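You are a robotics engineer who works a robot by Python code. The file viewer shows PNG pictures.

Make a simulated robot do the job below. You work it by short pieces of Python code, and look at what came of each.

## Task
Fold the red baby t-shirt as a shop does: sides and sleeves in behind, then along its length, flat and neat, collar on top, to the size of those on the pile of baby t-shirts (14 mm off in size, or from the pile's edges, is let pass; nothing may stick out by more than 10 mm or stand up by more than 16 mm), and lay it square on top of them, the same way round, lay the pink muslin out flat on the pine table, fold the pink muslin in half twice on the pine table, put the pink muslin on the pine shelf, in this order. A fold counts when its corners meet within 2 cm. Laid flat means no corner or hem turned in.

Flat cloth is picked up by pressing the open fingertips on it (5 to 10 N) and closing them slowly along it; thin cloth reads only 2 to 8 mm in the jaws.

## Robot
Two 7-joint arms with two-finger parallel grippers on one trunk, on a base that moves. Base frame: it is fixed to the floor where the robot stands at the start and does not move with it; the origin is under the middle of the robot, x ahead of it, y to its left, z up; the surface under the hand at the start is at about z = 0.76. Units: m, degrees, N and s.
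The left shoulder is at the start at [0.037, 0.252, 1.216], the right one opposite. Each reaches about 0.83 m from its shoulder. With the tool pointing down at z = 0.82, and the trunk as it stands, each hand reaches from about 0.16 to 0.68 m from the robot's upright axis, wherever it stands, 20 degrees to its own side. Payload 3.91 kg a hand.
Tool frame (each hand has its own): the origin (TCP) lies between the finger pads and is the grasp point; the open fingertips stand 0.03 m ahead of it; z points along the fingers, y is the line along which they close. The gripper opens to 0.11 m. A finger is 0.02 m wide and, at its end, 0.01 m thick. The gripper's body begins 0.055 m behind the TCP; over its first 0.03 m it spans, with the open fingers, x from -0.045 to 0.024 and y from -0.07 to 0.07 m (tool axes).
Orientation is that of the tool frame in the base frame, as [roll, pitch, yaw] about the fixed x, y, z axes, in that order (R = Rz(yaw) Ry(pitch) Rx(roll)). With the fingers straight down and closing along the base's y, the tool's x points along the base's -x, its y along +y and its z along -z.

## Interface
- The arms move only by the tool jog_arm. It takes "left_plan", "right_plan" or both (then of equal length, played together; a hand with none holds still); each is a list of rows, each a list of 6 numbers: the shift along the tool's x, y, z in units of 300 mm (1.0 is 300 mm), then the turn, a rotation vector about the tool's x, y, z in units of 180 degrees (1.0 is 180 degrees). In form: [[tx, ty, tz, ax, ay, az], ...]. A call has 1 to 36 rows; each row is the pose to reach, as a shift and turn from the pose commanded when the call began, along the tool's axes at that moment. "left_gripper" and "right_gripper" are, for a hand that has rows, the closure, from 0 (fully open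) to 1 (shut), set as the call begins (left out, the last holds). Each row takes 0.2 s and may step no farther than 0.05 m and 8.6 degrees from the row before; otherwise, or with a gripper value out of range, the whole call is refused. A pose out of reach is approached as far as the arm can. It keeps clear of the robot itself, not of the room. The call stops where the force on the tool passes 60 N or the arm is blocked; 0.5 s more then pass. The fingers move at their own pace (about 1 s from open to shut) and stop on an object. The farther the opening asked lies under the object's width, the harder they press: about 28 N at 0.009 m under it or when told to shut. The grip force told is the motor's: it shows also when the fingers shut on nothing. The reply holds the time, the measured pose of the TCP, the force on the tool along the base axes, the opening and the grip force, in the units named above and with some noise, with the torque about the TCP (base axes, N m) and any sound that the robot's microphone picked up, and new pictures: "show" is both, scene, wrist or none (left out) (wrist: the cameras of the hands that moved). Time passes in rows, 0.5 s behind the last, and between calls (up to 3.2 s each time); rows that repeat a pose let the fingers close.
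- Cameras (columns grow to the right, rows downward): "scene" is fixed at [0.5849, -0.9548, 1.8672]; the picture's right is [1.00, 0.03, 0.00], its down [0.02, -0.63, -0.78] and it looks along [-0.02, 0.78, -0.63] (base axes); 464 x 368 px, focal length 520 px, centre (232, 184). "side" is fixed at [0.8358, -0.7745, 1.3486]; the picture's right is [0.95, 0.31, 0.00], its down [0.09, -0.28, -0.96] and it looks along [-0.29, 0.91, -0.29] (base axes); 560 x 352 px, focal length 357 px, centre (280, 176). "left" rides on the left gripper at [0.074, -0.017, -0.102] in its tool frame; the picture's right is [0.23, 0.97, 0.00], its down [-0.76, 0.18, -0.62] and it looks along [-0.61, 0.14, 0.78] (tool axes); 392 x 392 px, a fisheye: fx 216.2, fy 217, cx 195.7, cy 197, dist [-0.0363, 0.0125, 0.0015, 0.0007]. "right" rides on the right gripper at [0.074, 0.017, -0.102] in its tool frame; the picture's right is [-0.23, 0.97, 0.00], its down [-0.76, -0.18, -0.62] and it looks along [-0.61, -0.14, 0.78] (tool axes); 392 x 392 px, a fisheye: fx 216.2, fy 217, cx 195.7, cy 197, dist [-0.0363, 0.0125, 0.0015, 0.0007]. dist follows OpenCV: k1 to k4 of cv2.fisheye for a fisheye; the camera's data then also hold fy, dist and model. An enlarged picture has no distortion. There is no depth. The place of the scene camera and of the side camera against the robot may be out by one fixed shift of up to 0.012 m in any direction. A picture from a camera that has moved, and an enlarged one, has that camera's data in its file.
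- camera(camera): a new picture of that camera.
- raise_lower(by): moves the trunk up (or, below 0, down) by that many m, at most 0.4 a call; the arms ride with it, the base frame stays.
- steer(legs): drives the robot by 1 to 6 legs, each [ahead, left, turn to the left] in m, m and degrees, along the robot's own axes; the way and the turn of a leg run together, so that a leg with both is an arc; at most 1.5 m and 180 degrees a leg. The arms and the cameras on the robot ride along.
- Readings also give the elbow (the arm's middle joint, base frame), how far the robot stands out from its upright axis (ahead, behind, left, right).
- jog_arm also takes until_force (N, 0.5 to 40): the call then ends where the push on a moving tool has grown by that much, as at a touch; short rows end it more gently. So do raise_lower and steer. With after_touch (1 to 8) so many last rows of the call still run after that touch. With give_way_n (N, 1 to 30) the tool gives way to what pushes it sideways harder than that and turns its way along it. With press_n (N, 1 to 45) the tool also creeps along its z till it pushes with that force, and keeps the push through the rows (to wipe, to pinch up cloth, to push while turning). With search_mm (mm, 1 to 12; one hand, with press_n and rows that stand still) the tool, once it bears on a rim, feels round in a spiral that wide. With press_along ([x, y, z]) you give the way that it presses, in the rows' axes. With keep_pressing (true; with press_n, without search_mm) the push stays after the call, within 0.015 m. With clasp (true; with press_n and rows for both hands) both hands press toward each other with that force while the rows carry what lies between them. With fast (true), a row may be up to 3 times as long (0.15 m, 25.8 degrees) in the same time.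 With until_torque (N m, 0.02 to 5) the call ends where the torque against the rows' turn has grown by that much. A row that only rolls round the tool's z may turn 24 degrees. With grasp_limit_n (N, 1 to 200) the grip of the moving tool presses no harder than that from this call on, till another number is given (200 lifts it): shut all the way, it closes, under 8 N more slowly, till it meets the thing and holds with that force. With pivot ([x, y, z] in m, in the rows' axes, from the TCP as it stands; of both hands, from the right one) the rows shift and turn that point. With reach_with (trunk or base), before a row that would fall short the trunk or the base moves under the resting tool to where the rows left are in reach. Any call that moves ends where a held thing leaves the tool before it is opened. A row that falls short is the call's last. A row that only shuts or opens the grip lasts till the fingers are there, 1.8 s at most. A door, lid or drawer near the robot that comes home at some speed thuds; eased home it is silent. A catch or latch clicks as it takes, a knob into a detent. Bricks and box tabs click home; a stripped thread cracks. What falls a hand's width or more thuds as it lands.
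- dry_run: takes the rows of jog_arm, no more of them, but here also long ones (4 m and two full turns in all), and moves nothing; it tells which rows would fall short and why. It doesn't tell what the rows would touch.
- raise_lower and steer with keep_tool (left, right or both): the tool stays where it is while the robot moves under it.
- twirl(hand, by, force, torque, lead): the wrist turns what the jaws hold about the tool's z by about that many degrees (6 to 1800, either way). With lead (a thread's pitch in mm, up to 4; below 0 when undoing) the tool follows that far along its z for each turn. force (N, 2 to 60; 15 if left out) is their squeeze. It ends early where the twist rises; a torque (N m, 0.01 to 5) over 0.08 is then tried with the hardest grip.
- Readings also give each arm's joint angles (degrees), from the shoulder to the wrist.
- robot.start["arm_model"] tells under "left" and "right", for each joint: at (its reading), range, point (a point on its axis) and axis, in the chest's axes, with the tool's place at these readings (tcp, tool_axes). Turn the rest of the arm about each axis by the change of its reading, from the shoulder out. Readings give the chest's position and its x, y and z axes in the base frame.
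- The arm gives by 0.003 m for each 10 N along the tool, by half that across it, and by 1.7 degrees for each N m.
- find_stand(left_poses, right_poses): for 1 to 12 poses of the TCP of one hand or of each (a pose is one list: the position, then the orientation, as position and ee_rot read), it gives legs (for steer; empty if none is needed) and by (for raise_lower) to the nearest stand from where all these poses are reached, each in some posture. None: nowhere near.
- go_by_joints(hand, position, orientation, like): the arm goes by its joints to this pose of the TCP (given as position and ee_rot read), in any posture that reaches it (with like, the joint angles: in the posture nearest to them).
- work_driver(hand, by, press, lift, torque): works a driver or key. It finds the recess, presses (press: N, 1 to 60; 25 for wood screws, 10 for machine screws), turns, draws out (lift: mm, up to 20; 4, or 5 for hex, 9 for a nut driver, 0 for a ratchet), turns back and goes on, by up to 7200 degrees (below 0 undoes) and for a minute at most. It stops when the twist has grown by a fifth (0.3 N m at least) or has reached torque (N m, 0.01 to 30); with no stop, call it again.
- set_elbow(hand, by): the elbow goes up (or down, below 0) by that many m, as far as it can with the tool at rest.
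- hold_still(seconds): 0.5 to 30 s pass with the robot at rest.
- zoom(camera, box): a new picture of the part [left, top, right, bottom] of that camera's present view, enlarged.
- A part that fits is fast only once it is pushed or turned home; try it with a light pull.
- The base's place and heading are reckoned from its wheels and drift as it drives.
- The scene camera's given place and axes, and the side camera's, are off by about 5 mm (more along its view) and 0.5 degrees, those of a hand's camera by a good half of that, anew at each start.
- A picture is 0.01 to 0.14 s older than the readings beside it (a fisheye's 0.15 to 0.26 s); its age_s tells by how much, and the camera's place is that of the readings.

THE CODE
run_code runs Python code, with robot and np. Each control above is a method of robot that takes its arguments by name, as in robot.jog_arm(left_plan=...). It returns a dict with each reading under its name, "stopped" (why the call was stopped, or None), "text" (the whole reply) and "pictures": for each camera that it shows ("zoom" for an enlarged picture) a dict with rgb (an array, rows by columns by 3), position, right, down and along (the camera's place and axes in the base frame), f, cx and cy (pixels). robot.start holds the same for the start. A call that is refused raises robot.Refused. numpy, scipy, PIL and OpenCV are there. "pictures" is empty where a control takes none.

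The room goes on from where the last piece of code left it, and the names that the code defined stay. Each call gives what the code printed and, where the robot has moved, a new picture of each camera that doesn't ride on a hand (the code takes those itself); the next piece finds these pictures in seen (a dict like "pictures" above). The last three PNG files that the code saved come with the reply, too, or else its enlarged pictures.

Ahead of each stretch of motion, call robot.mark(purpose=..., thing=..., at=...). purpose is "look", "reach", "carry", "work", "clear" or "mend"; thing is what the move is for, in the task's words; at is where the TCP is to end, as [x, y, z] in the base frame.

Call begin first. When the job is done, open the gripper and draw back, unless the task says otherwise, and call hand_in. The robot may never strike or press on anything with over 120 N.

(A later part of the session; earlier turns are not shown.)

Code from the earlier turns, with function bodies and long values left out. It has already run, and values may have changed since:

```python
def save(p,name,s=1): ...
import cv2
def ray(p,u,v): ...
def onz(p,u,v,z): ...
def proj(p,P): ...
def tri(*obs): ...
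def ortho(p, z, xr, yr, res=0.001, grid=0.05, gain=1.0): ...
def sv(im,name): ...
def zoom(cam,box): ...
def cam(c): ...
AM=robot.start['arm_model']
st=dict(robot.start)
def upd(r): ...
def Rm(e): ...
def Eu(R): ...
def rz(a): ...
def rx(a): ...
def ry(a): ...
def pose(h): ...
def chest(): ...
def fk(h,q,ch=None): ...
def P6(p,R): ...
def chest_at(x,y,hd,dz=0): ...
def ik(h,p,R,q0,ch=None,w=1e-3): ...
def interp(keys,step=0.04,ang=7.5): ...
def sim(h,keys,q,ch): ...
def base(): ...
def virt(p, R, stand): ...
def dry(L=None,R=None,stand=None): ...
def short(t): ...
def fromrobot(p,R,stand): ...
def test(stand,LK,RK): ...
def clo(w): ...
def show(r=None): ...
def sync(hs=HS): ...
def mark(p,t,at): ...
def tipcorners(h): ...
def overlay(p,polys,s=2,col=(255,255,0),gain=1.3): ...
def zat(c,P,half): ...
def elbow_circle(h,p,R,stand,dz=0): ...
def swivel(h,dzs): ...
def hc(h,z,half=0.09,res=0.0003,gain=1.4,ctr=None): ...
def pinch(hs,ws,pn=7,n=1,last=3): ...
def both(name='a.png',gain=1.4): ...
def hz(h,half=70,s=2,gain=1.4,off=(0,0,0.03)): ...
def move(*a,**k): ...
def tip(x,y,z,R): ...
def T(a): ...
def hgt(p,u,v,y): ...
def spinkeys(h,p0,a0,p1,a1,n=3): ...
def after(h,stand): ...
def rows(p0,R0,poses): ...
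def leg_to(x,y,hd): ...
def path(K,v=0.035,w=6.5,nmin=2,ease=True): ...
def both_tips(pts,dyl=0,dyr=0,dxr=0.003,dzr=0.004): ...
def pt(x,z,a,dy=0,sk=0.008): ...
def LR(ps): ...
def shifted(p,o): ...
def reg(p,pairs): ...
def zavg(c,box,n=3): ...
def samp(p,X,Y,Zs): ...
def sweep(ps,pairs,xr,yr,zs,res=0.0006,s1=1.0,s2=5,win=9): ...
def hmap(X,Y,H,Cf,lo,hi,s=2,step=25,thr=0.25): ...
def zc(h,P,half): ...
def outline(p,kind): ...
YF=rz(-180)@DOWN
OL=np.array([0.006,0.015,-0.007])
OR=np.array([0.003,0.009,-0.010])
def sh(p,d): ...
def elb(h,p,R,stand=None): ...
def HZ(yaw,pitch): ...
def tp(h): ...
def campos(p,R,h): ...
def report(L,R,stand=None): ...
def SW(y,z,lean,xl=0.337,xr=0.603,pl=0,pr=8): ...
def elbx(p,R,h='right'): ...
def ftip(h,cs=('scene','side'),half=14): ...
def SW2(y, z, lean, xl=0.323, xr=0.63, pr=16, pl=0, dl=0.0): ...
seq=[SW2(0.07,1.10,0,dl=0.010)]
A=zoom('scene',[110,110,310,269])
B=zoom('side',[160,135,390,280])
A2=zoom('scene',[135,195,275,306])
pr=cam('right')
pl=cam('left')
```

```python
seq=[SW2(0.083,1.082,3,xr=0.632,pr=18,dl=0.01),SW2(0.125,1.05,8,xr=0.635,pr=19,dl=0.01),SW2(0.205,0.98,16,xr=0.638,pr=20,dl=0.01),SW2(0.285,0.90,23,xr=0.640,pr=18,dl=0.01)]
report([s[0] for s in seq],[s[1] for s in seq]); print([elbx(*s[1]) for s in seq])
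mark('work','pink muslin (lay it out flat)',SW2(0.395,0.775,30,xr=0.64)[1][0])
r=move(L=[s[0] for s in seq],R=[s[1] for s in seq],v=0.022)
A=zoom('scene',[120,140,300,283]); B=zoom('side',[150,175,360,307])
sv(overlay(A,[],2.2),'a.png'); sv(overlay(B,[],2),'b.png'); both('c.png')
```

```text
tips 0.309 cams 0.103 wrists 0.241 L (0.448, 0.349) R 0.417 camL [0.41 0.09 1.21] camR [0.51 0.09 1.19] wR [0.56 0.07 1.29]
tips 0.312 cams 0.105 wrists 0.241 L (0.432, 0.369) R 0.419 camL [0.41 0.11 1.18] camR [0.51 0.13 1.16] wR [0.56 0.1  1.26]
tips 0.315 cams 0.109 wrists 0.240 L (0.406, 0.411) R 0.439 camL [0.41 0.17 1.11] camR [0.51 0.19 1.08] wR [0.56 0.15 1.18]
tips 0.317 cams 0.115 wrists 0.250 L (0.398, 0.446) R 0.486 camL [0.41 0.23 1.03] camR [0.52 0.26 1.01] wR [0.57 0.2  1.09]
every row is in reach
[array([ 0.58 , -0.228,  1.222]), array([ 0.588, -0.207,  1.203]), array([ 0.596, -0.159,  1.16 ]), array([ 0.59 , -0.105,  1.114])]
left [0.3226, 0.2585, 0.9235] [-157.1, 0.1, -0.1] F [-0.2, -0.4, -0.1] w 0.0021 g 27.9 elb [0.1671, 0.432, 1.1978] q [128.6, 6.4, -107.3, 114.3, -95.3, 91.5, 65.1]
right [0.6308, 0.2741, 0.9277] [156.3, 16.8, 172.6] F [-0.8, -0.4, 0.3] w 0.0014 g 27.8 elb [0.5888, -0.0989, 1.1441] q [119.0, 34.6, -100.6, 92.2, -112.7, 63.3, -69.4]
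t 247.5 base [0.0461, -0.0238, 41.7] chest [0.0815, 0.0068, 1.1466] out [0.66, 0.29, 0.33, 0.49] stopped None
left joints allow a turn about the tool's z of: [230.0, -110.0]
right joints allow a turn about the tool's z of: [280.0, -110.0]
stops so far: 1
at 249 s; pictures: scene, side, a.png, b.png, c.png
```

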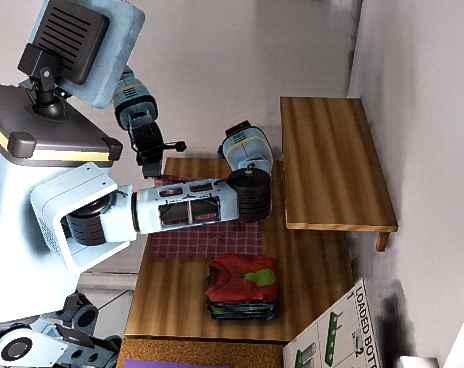

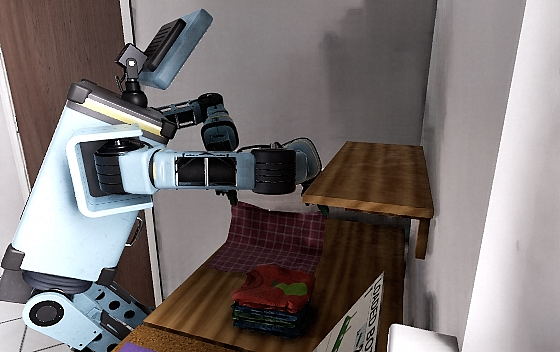

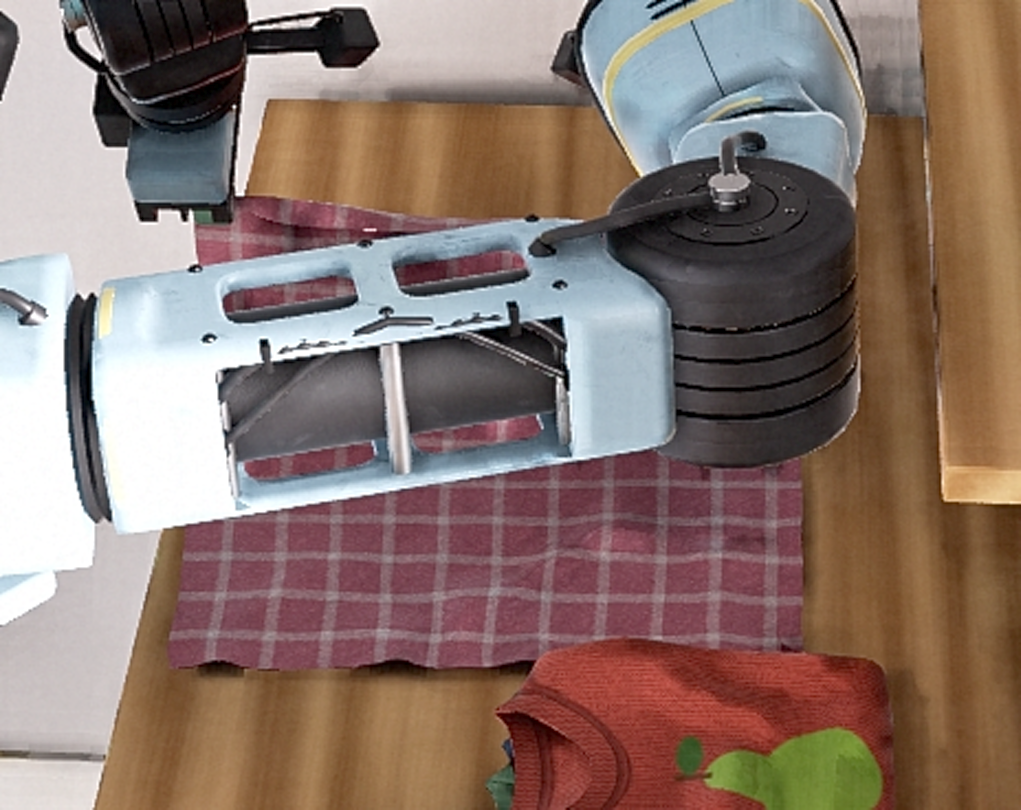

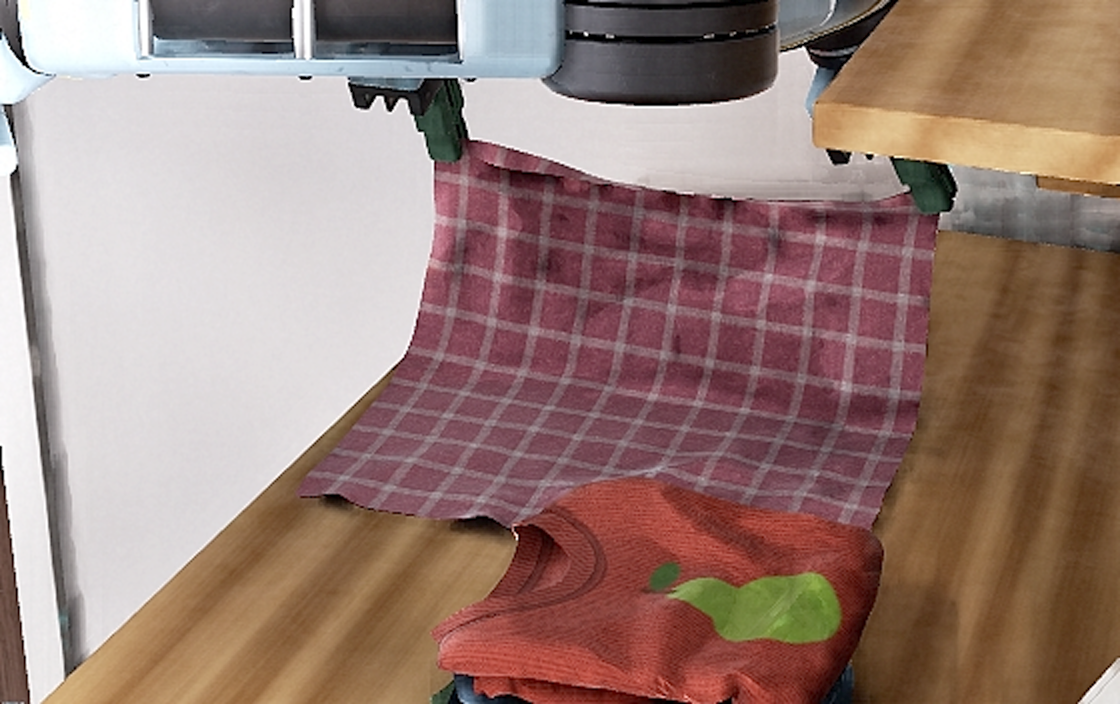

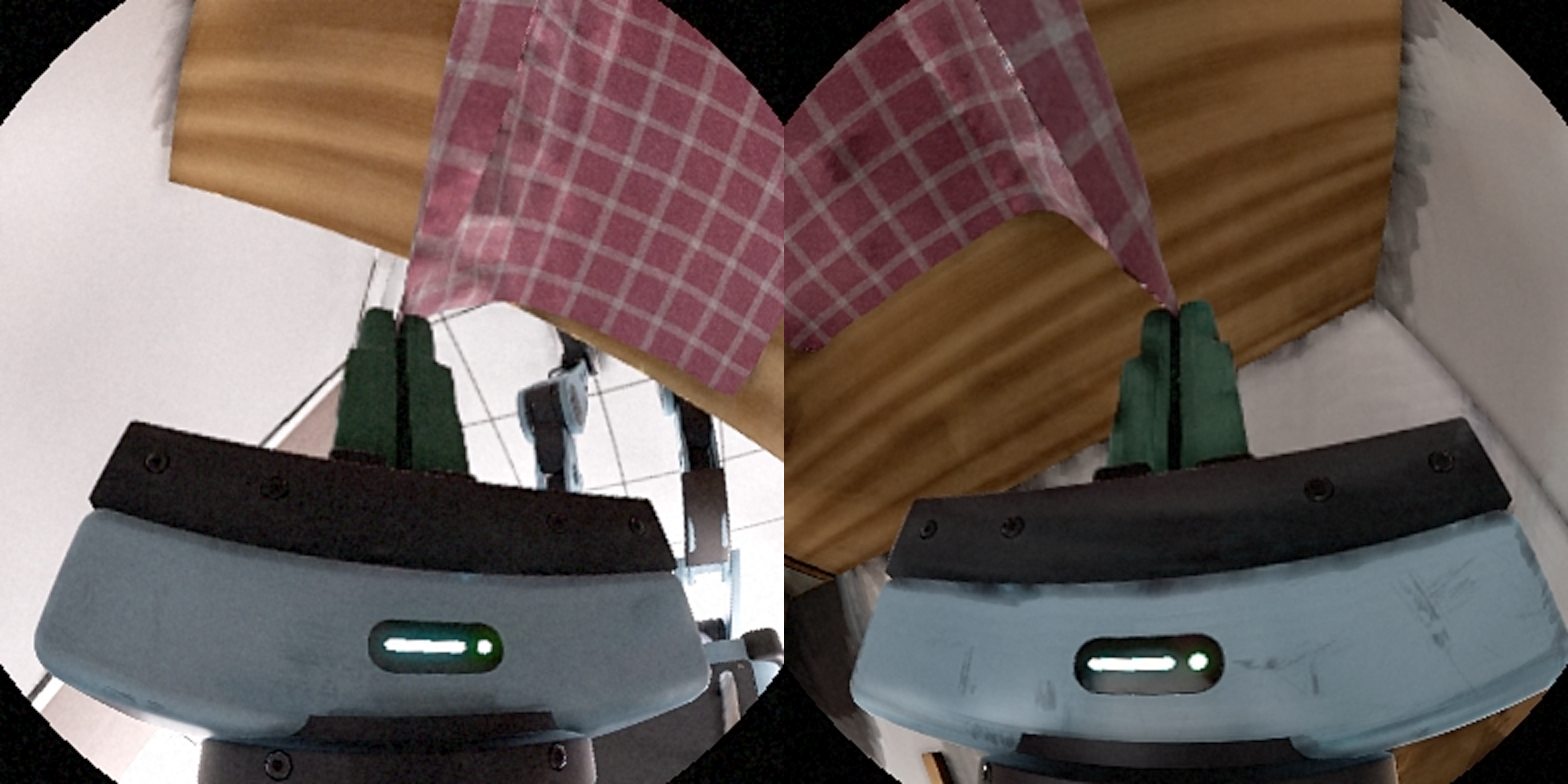

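```python
print(onz(A,170/2.2,667/2.2,0.753),onz(A,802/2.2,600/2.2,0.753))
def LR(yl,yr,z,lean,xl=0.323,xr=0.643,pr=18,pl=0): return tip(xl,yl,z,rx(lean)@HZ(0,pl)),tip(xr,yr,z+0.004,rx(lean)@HZ(180,-pr))
seq=[LR(0.318,0.334,0.843,18,xr=0.642),LR(0.352,0.369,0.793,13),LR(0.362,0.379,0.770,12)]
report([s[0] for s in seq],[s[1] for s in seq]); print([elbx(*s[1]) for s in seq])
r=move(L=[s[0] for s in seq],R=[s[1] for s in seq],v=0.02)
A=zoom('scene',[120,140,300,283]); B=zoom('side',[170,185,360,304])
sv(overlay(A,[],2.2),'a.png'); sv(overlay(B,[],2),'b.png'); both('c.png')
```

```text
[0.31521588 0.07509041 0.753     ] [0.63941616 0.13260919 0.753     ]
tips 0.319 cams 0.117 wrists 0.252 L (0.407, 0.478) R 0.546 camL [0.41 0.29 0.98] camR [0.52 0.32 0.95] wR [0.57 0.27 1.05]
tips 0.320 cams 0.118 wrists 0.253 L (0.427, 0.493) R 0.598 camL [0.41 0.34 0.93] camR [0.52 0.36 0.9 ] wR [0.58 0.32 1.  ]
tips 0.320 cams 0.117 wrists 0.253 L (0.438, 0.494) R 0.615 camL [0.41 0.35 0.91] camR [0.52 0.37 0.88] wR [0.58 0.34 0.98]
every row is in reach
[array([ 0.565, -0.036,  1.089]), array([0.525, 0.024, 1.066]), array([0.505, 0.044, 1.055])]
left [0.3227, 0.3567, 0.8001] [-167.9, -0.1, 0.0] F [0.0, -0.2, 0.1] w 0.0021 g 28.7 elb [0.1069, 0.4891, 1.125] q [116.9, 20.4, -117.1, 105.1, -106.5, 72.7, 48.1]
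right [0.6338, 0.3731, 0.8033] [166.9, 17.3, 176.0] F [-0.6, 0.1, 0.9] w 0.0014 g 27.8 elb [0.5093, 0.046, 1.0681] q [105.9, 5.6, -102.0, 45.7, -107.3, 59.9, -87.8]
t 251.2 base [0.0461, -0.0238, 41.7] chest [0.0815, 0.007, 1.1462] out [0.73, 0.29, 0.41, 0.33] stopped None
left joints allow a turn about the tool's z of: [220.0, -130.0]
right joints allow a turn about the tool's z of: [270.0, -80.0]
stops so far: 1
at 251 s; pictures: scene, side, a.png, b.png, c.png
```

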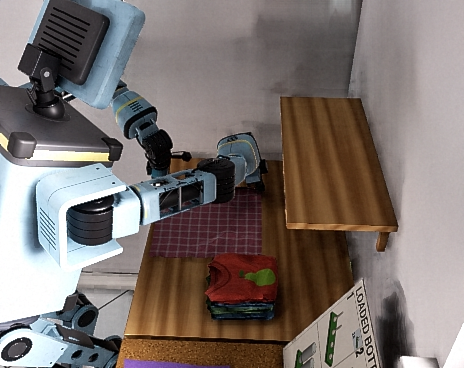

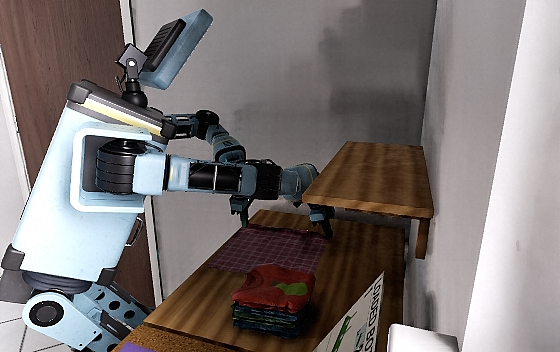

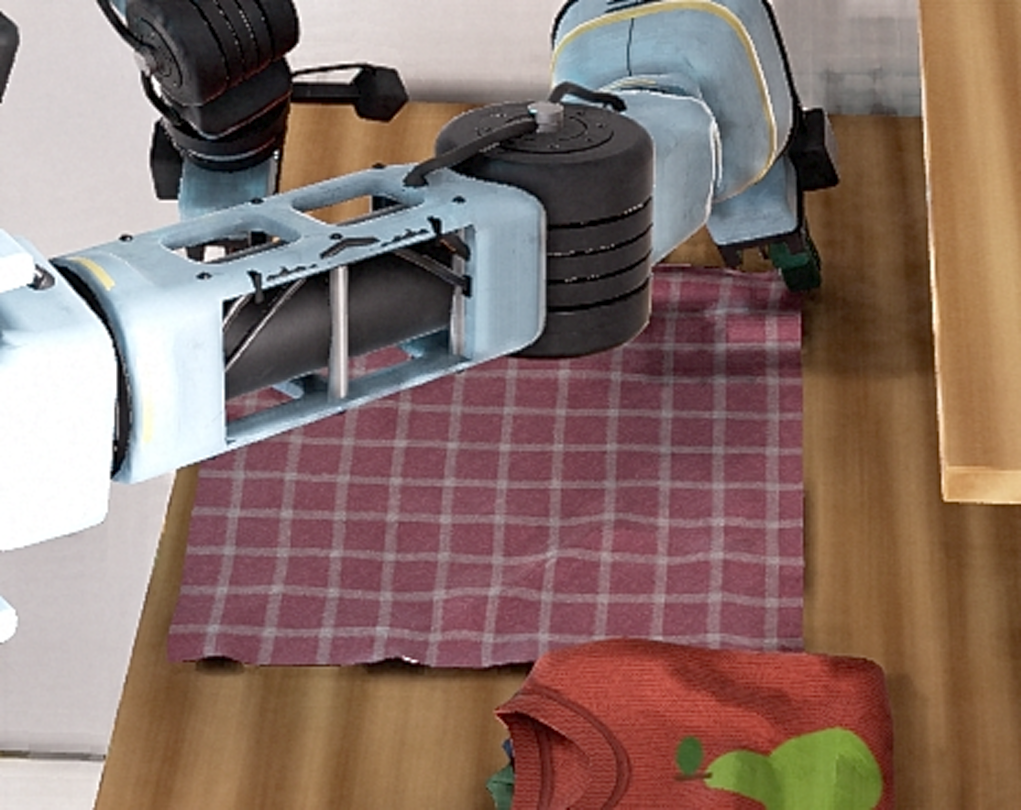

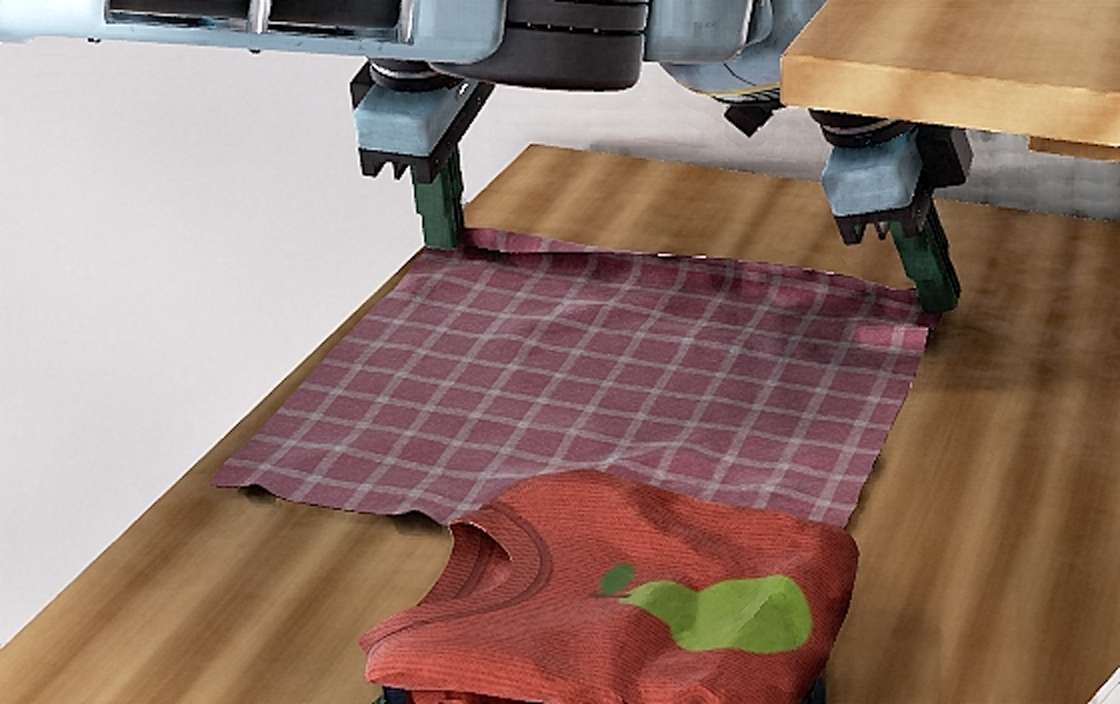

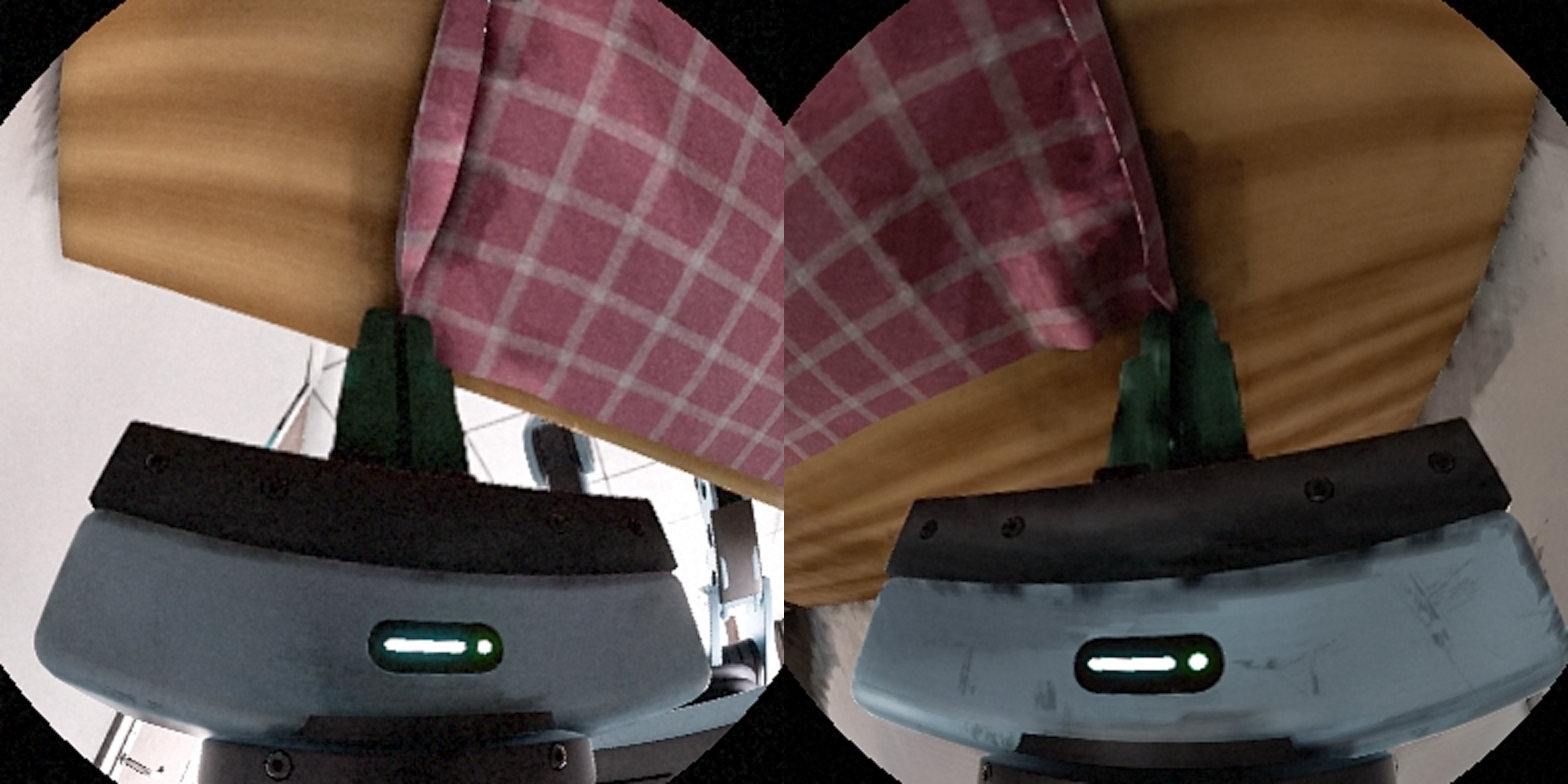

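```python
s=LR(0.363,0.387,0.769,13)
r=move(L=[s[0]],R=[s[1]],v=0.01,quiet=True)
s=LR(0.376,0.400,0.770,16)
r=move(L=[s[0]],R=[s[1]],v=0.005,gl=0.03,gr=0.03,ease=False)
B=zoom('side',[230,205,350,280]); sv(overlay(B,[],2),'b.png'); sv(np.hstack([hz('left',90),hz('right',90)]),'c.png')
```

```text
left [0.3234, 0.3672, 0.7995] [-164.2, 0.0, 0.1] F [-0.3, -0.3, -0.1] w 0.0301 g 0.0 elb [0.1098, 0.487, 1.126] q [117.4, 19.6, -118.3, 104.7, -108.6, 74.3, 49.3]
right [0.6343, 0.3918, 0.8016] [163.2, 17.4, 174.9] F [-0.6, -0.4, 0.7] w 0.0304 g 0.0 elb [0.4978, 0.0557, 1.0629] q [104.9, 3.0, -101.2, 40.9, -107.6, 56.1, -88.8]
t 253.4 base [0.0461, -0.0238, 41.7] chest [0.0815, 0.0069, 1.146] out [0.75, 0.29, 0.41, 0.32] stopped None
left joints allow a turn about the tool's z of: [220.0, -130.0]
right joints allow a turn about the tool's z of: [270.0, -80.0]
stops so far: 1
at 253 s; pictures: scene, side, b.png, c.png
```

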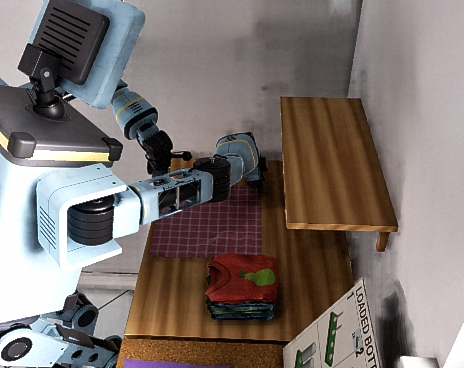

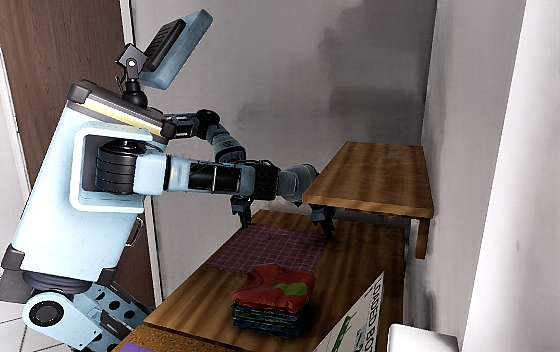

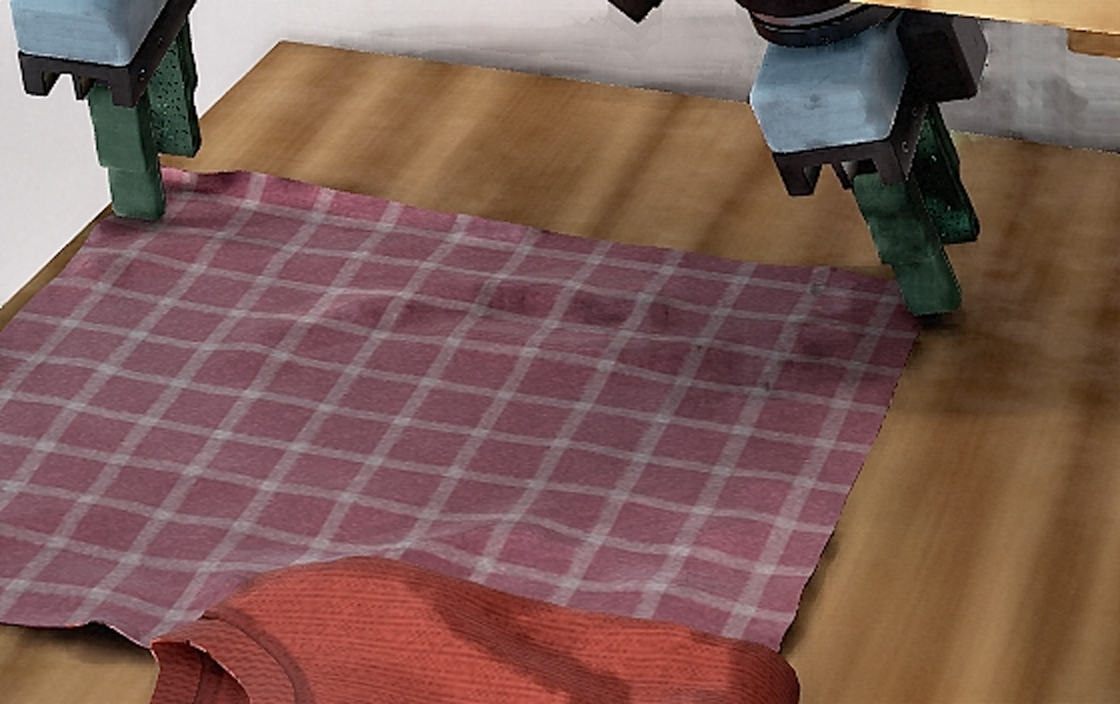

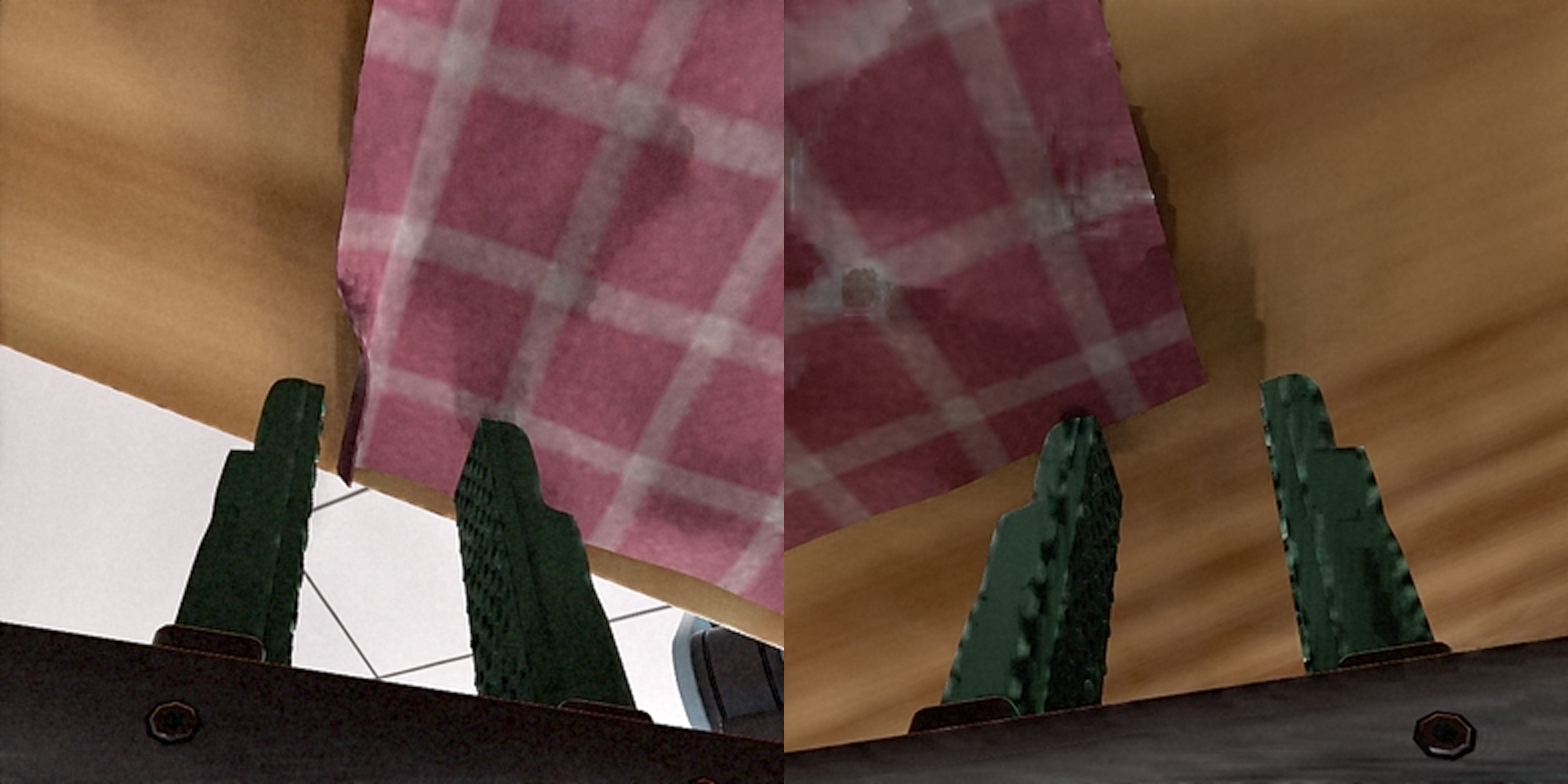

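```python
mark('work','pink muslin (stroke the corner flat)',(0.324,0.40,0.80))
Lp=[tip(0.324,0.395,0.770,rx(19)@YF),tip(0.324,0.413,0.7705,rx(22)@YF)]
print([elb('left',*p) for p in Lp])
r=move(L=Lp,v=0.010,w=3,quiet=True); print(st['left_contact_force'])
i1=hz('left',90)
mark('clear','pink muslin',(0.33,0.385,0.87))
Lp=[tip(0.324,0.416,0.79,rx(22)@YF),tip(0.328,0.392,0.845,rx(14)@YF)]
Rp=[tip(0.64,0.398,0.795,rx(16)@HZ(180,-17)),tip(0.63,0.385,0.845,rx(14)@HZ(180,-12))]
report(Lp,Rp)
r=move(L=Lp,R=Rp,v=0.025)
B=zoom('side',[195,200,350,297]); sv(overlay(B,[],2),'b.png'); sv(np.hstack([i1,hz('left',90,off=(0,0,0.1))]),'c.png')
```

```text
[(0.443, 0.494), (0.446, 0.496)]
[-0.3, -0.5, -0.1]
tips 0.317 cams 0.112 wrists 0.252 L (0.44, 0.5) R 0.614 camL [0.41 0.38 0.92] camR [0.52 0.38 0.9 ] wR [0.58 0.34 1.  ]
tips 0.302 cams 0.107 wrists 0.256 L (0.429, 0.506) R 0.602 camL [0.41 0.38 0.98] camR [0.52 0.37 0.96] wR [0.58 0.33 1.05]
every row is in reach
left [0.3279, 0.384, 0.8745] [-166.0, 0.1, -0.2] F [-0.1, -0.1, 0.1] w 0.0301 g 0.1 elb [0.089, 0.498, 1.1709] q [125.2, 23.9, -113.7, 107.2, -99.3, 77.7, 42.6]
right [0.6238, 0.377, 0.8737] [165.3, 11.6, 177.1] F [-0.6, -0.2, 0.3] w 0.0304 g 0.1 elb [0.5271, 0.031, 1.1031] q [111.6, 9.6, -97.1, 52.6, -100.9, 65.7, -90.3]
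t 256.6 base [0.0461, -0.0238, 41.7] chest [0.0816, 0.0069, 1.146] out [0.73, 0.29, 0.43, 0.35] stopped None
left joints allow a turn about the tool's z of: [210.0, -130.0]
right joints allow a turn about the tool's z of: [270.0, -80.0]
stops so far: 1
at 257 s; pictures: scene, side, b.png, c.png
```

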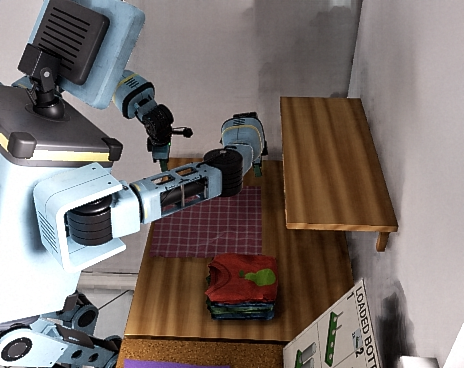

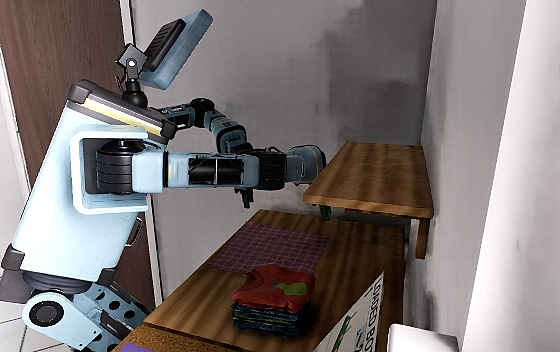

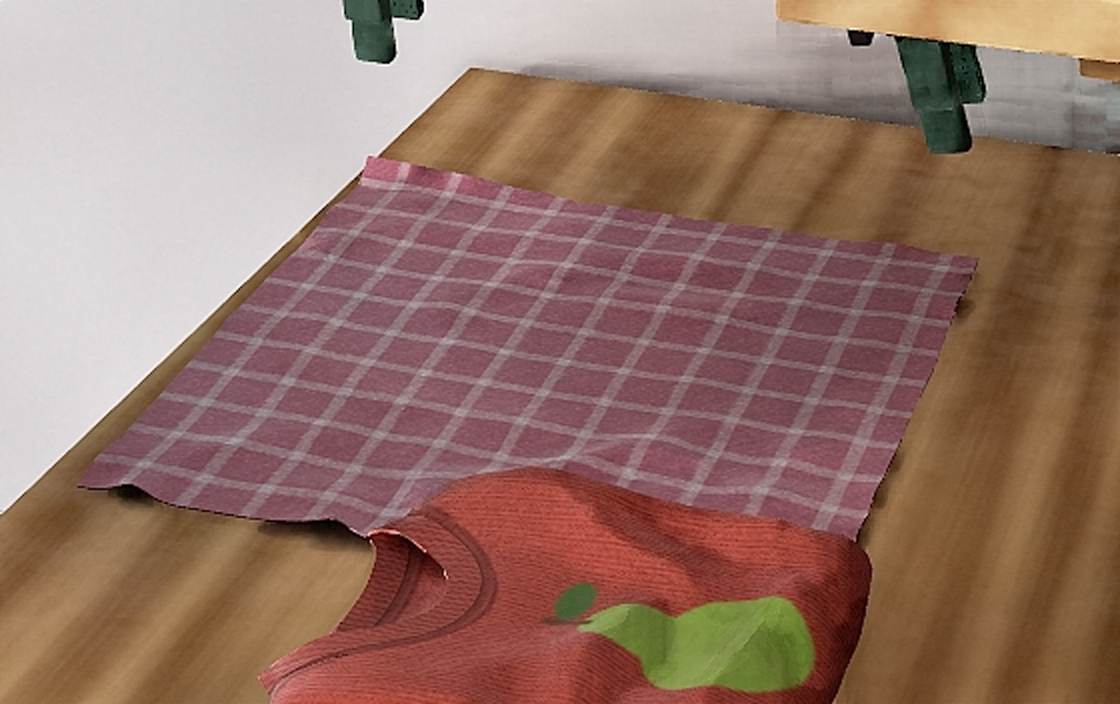

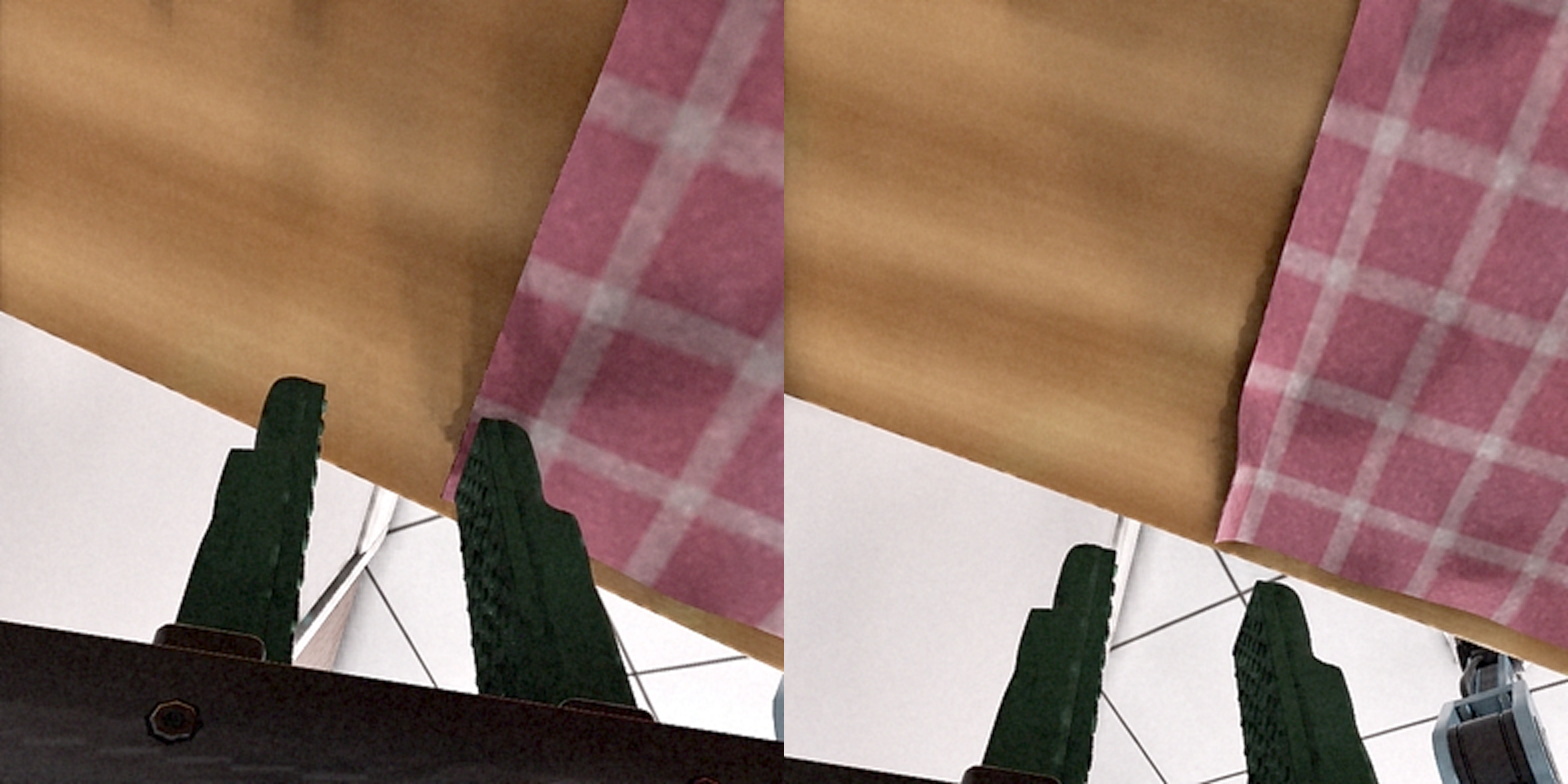

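```python
A=zavg('scene',[135,165,285,284],4); sv(ortho(A,0.754,(0.27,0.72),(0.02,0.47),0.0005,0.05,1.4),'a.png')
sv(overlay(zavg('scene',[240,236,280,268],4),[],2,gain=1.5),'b.png'); both('c.png')
```

```text
at 257 s; pictures: a.png, b.png, c.png
```

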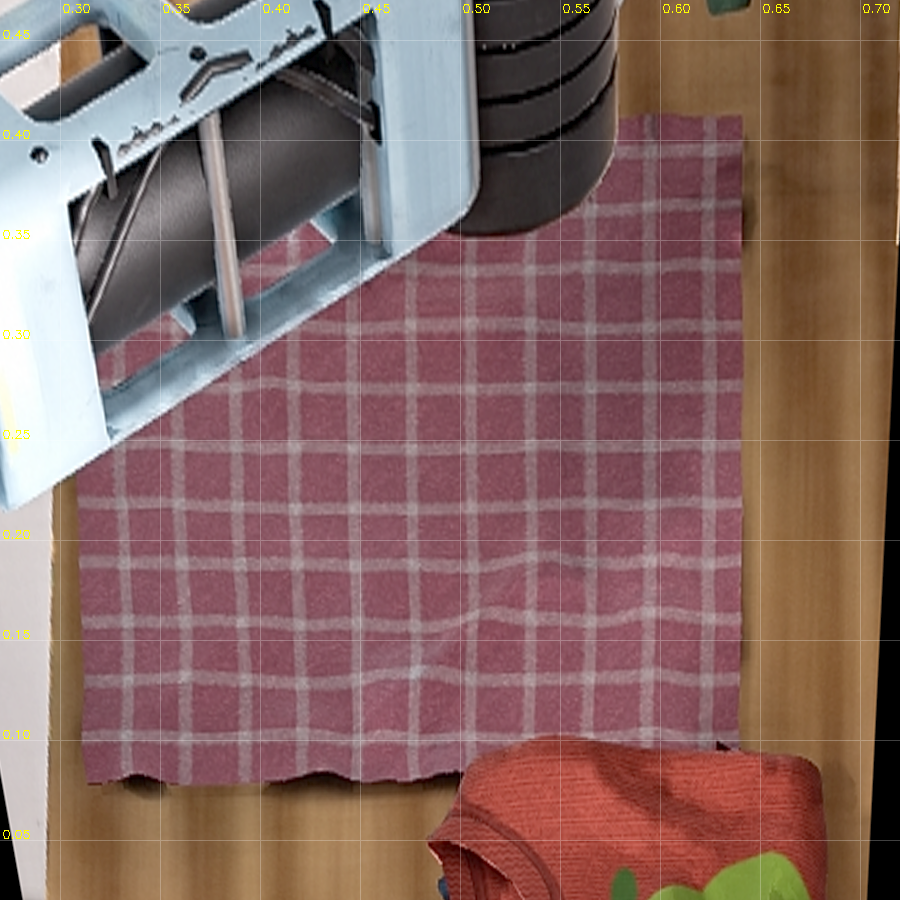

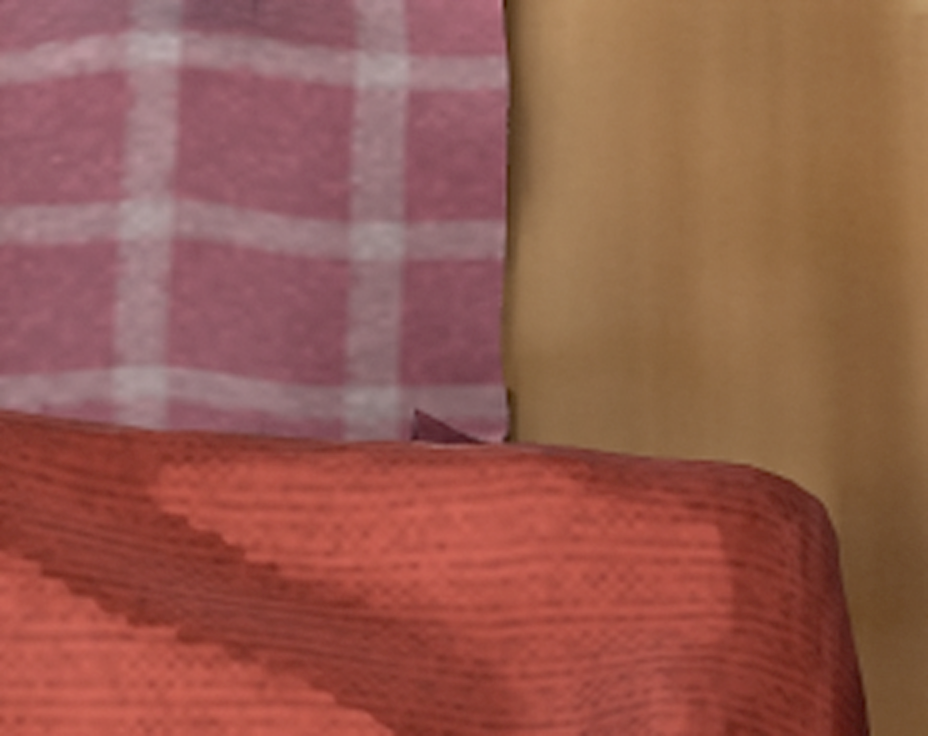

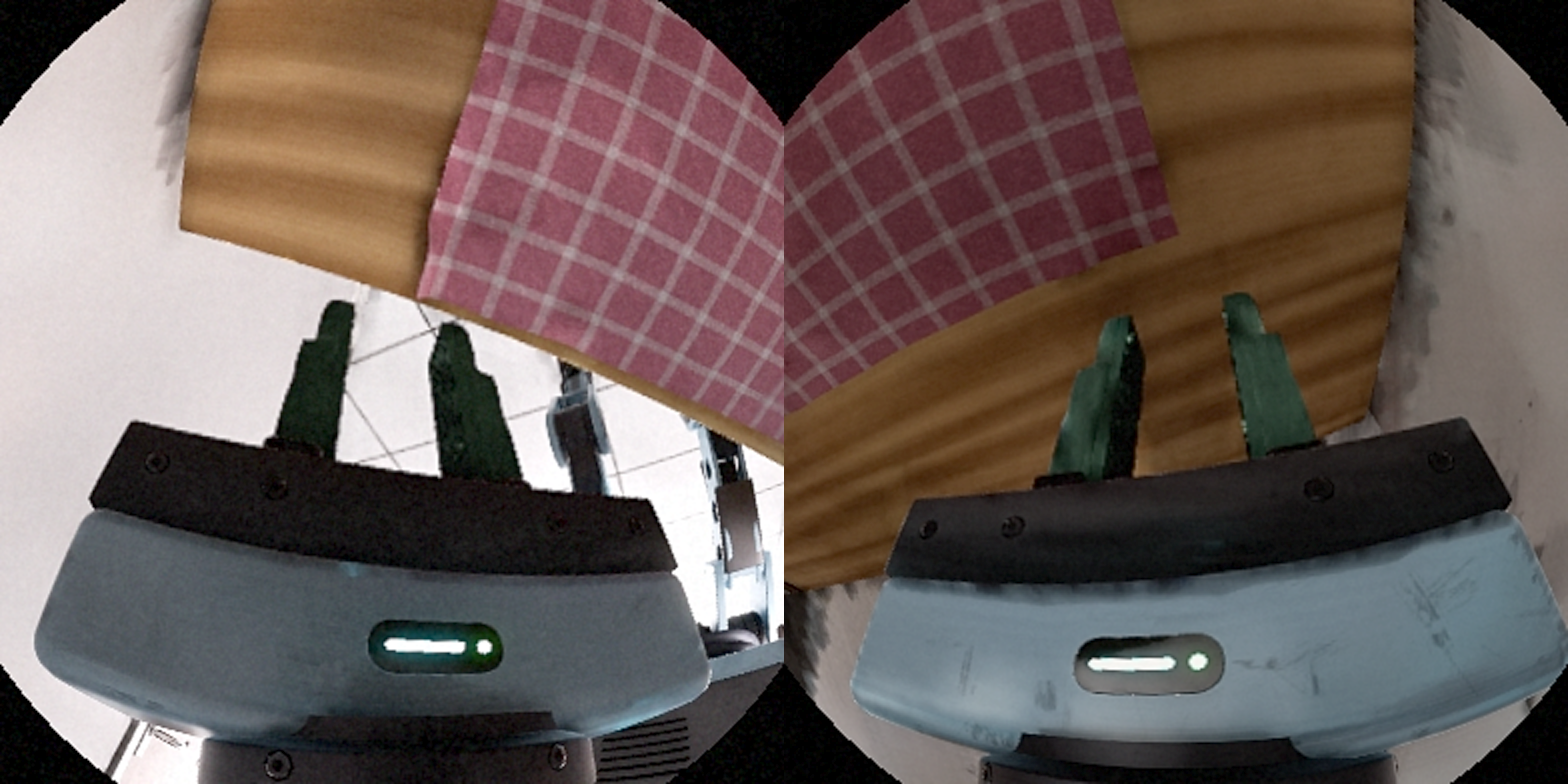

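```python
def elbx(p,R,h='right',stand=None):
    cp,cR=chest()
    if stand is not None:
        b,hd=base(); M=rz(stand[2]-hd); cp=np.array([stand[0],stand[1],0])+M@(cp-b); cR=M@cR
    S=cp+cR@np.array(AM[h]['point'][1]); W=np.array(p)-0.19*R[:,2]
    d=np.linalg.norm(W-S); u=(W-S)/d; a=(d*d+0.334**2-0.309**2)/(2*d); rr=np.sqrt(max(0,0.334**2-a*a)); C=S+a*u
    v=np.cross(u,[0,0,1.]); v/=np.linalg.norm(v)
    return (C+rr*v*(1 if h=='right' else -1)).round(3)
kw=dict(xl=0.322,xr=0.618)
F=[LR(0.372,0.376,0.81,0,pr=0,**kw),LR(0.372,0.376,0.76,0,pr=0,**kw),LR(0.335,0.34,0.85,5,pr=4,**kw),LR(0.235,0.24,0.895,5,pr=6,**kw),LR(0.14,0.145,0.85,0,pr=4,**kw),LR(0.095,0.10,0.77,0,pr=0,**kw),LR(0.07,0.075,0.77,-10,pr=0,**kw)]
for Q in ((0.03,0.005,50),(0.022,0.003,52),(0.03,0.012,48)):
    print(Q); print([elb('left',*s[0],Q) for s in F]); print([elb('right',*s[1],Q)[0] for s in F],[elbx(*s[1],stand=Q)[0] for s in F])
    print(short(dry(L=[s[0] for s in F],R=[s[1] for s in F],stand=Q)))
```

```text
(0.03, 0.005, 50)
[(0.481, 0.501), (0.495, 0.494), (0.459, 0.489), (0.443, 0.448), (0.454, 0.399), (0.482, 0.357), (0.48, 0.367)]
[0.608, 0.618, 0.549, 0.466, 0.426, 0.434, 0.441] [np.float64(0.534), np.float64(0.521), np.float64(0.574), np.float64(0.598), np.float64(0.593), np.float64(0.577), np.float64(0.58)]
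every row is in reach
(0.022, 0.003, 52)
[(0.498, 0.488), (0.511, 0.48), (0.475, 0.477), (0.459, 0.438), (0.468, 0.39), (0.494, 0.348), (0.493, 0.357)]
[0.605, 0.616, 0.547, 0.465, 0.426, 0.434, 0.442] [np.float64(0.534), np.float64(0.521), np.float64(0.572), np.float64(0.594), np.float64(0.588), np.float64(0.571), np.float64(0.574)]
every row is in reach
(0.03, 0.012, 48)
[(0.471, 0.514), (0.485, 0.507), (0.449, 0.501), (0.436, 0.457), (0.449, 0.406), (0.478, 0.363), (0.476, 0.373)]
[0.611, 0.621, 0.553, 0.47, 0.43, 0.438, 0.445] [np.float64(0.528), np.float64(0.514), np.float64(0.569), np.float64(0.594), np.float64(0.589), np.float64(0.573), np.float64(0.576)]
every row is in reach
at 257 s; pictures: scene, side
```

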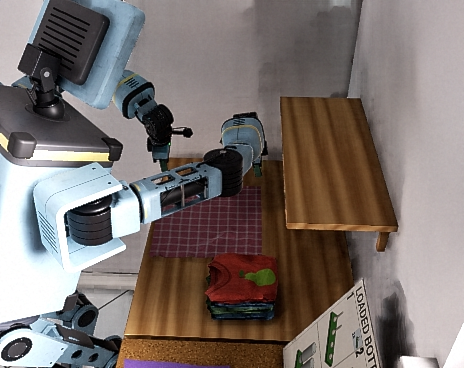

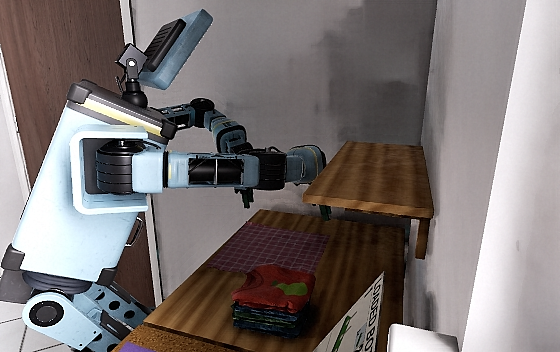

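```python
mark('reach','pink muslin (curled corner)',(0.60,0.11,0.81))
r=upd(robot.steer(legs=[leg_to(0.022,0.003,52)],keep_tool='both')); show(r); sync()
Rs=HZ(135,0)
Rp=[tip(0.612,0.25,0.835,rx(6)@HZ(165,-6)),tip(0.598,0.135,0.805,HZ(140,0)),tip(0.596,0.118,0.785,Rs)]
print([elbx(*p) for p in Rp])
r=move(R=Rp,v=0.035,gr=0.0)
sv(hc('right',0.763,0.08,0.0002),'a.png'); sv(overlay(zc('right',(0.625,0.08,0.765),55),[],2.4,gain=1.5),'b.png'); sv(overlay(zavg('scene',[225,225,285,273],3),[],2,gain=1.5),'c.png')
```

```text
left [0.3289, 0.3841, 0.8741] [-166.1, 0.2, -0.2] F [-0.3, -0.1, -0.1] w 0.0301 g 0.1 elb [0.069, 0.4721, 1.1591] q [122.2, 5.0, -110.0, 91.8, -96.7, 78.4, 36.0]
right [0.625, 0.376, 0.8737] [165.4, 11.5, 177.2] F [-0.7, -0.2, 0.4] w 0.0304 g 0.1 elb [0.568, 0.028, 1.116] q [113.5, 33.9, -99.8, 74.1, -103.1, 65.0, -82.0]
t 259.0 base [0.0187, 0.0007, 51.9] chest [0.0515, 0.0394, 1.1465] out [0.7, 0.29, 0.32, 0.49] stopped None
stops so far: 1
[array([ 0.591, -0.073,  1.092]), array([ 0.582, -0.169,  1.076]), array([ 0.576, -0.184,  1.065])]
left [0.3285, 0.3843, 0.8742] [-166.1, 0.2, -0.2] F [-0.3, -0.1, -0.1] w 0.0301 g 0.1 elb [0.069, 0.4721, 1.1591] q [122.4, 5.0, -109.9, 91.9, -96.6, 78.5, 36.0]
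right [0.5956, 0.118, 0.8153] [179.9, -0.1, 135.0] F [0.0, -0.6, 0.5] w 0.0 g 19.4 elb [0.5861, -0.173, 1.1091] q [108.8, 68.9, -103.6, 109.0, -99.9, 71.0, -41.1]
t 261.6 base [0.0186, 0.0008, 51.9] chest [0.0514, 0.0394, 1.1456] out [0.55, 0.29, 0.32, 0.62] stopped None
right joints allow a turn about the tool's z of: [210.0, -130.0]
stops so far: 1
at 262 s; pictures: scene, side, a.png, b.png, c.png
```

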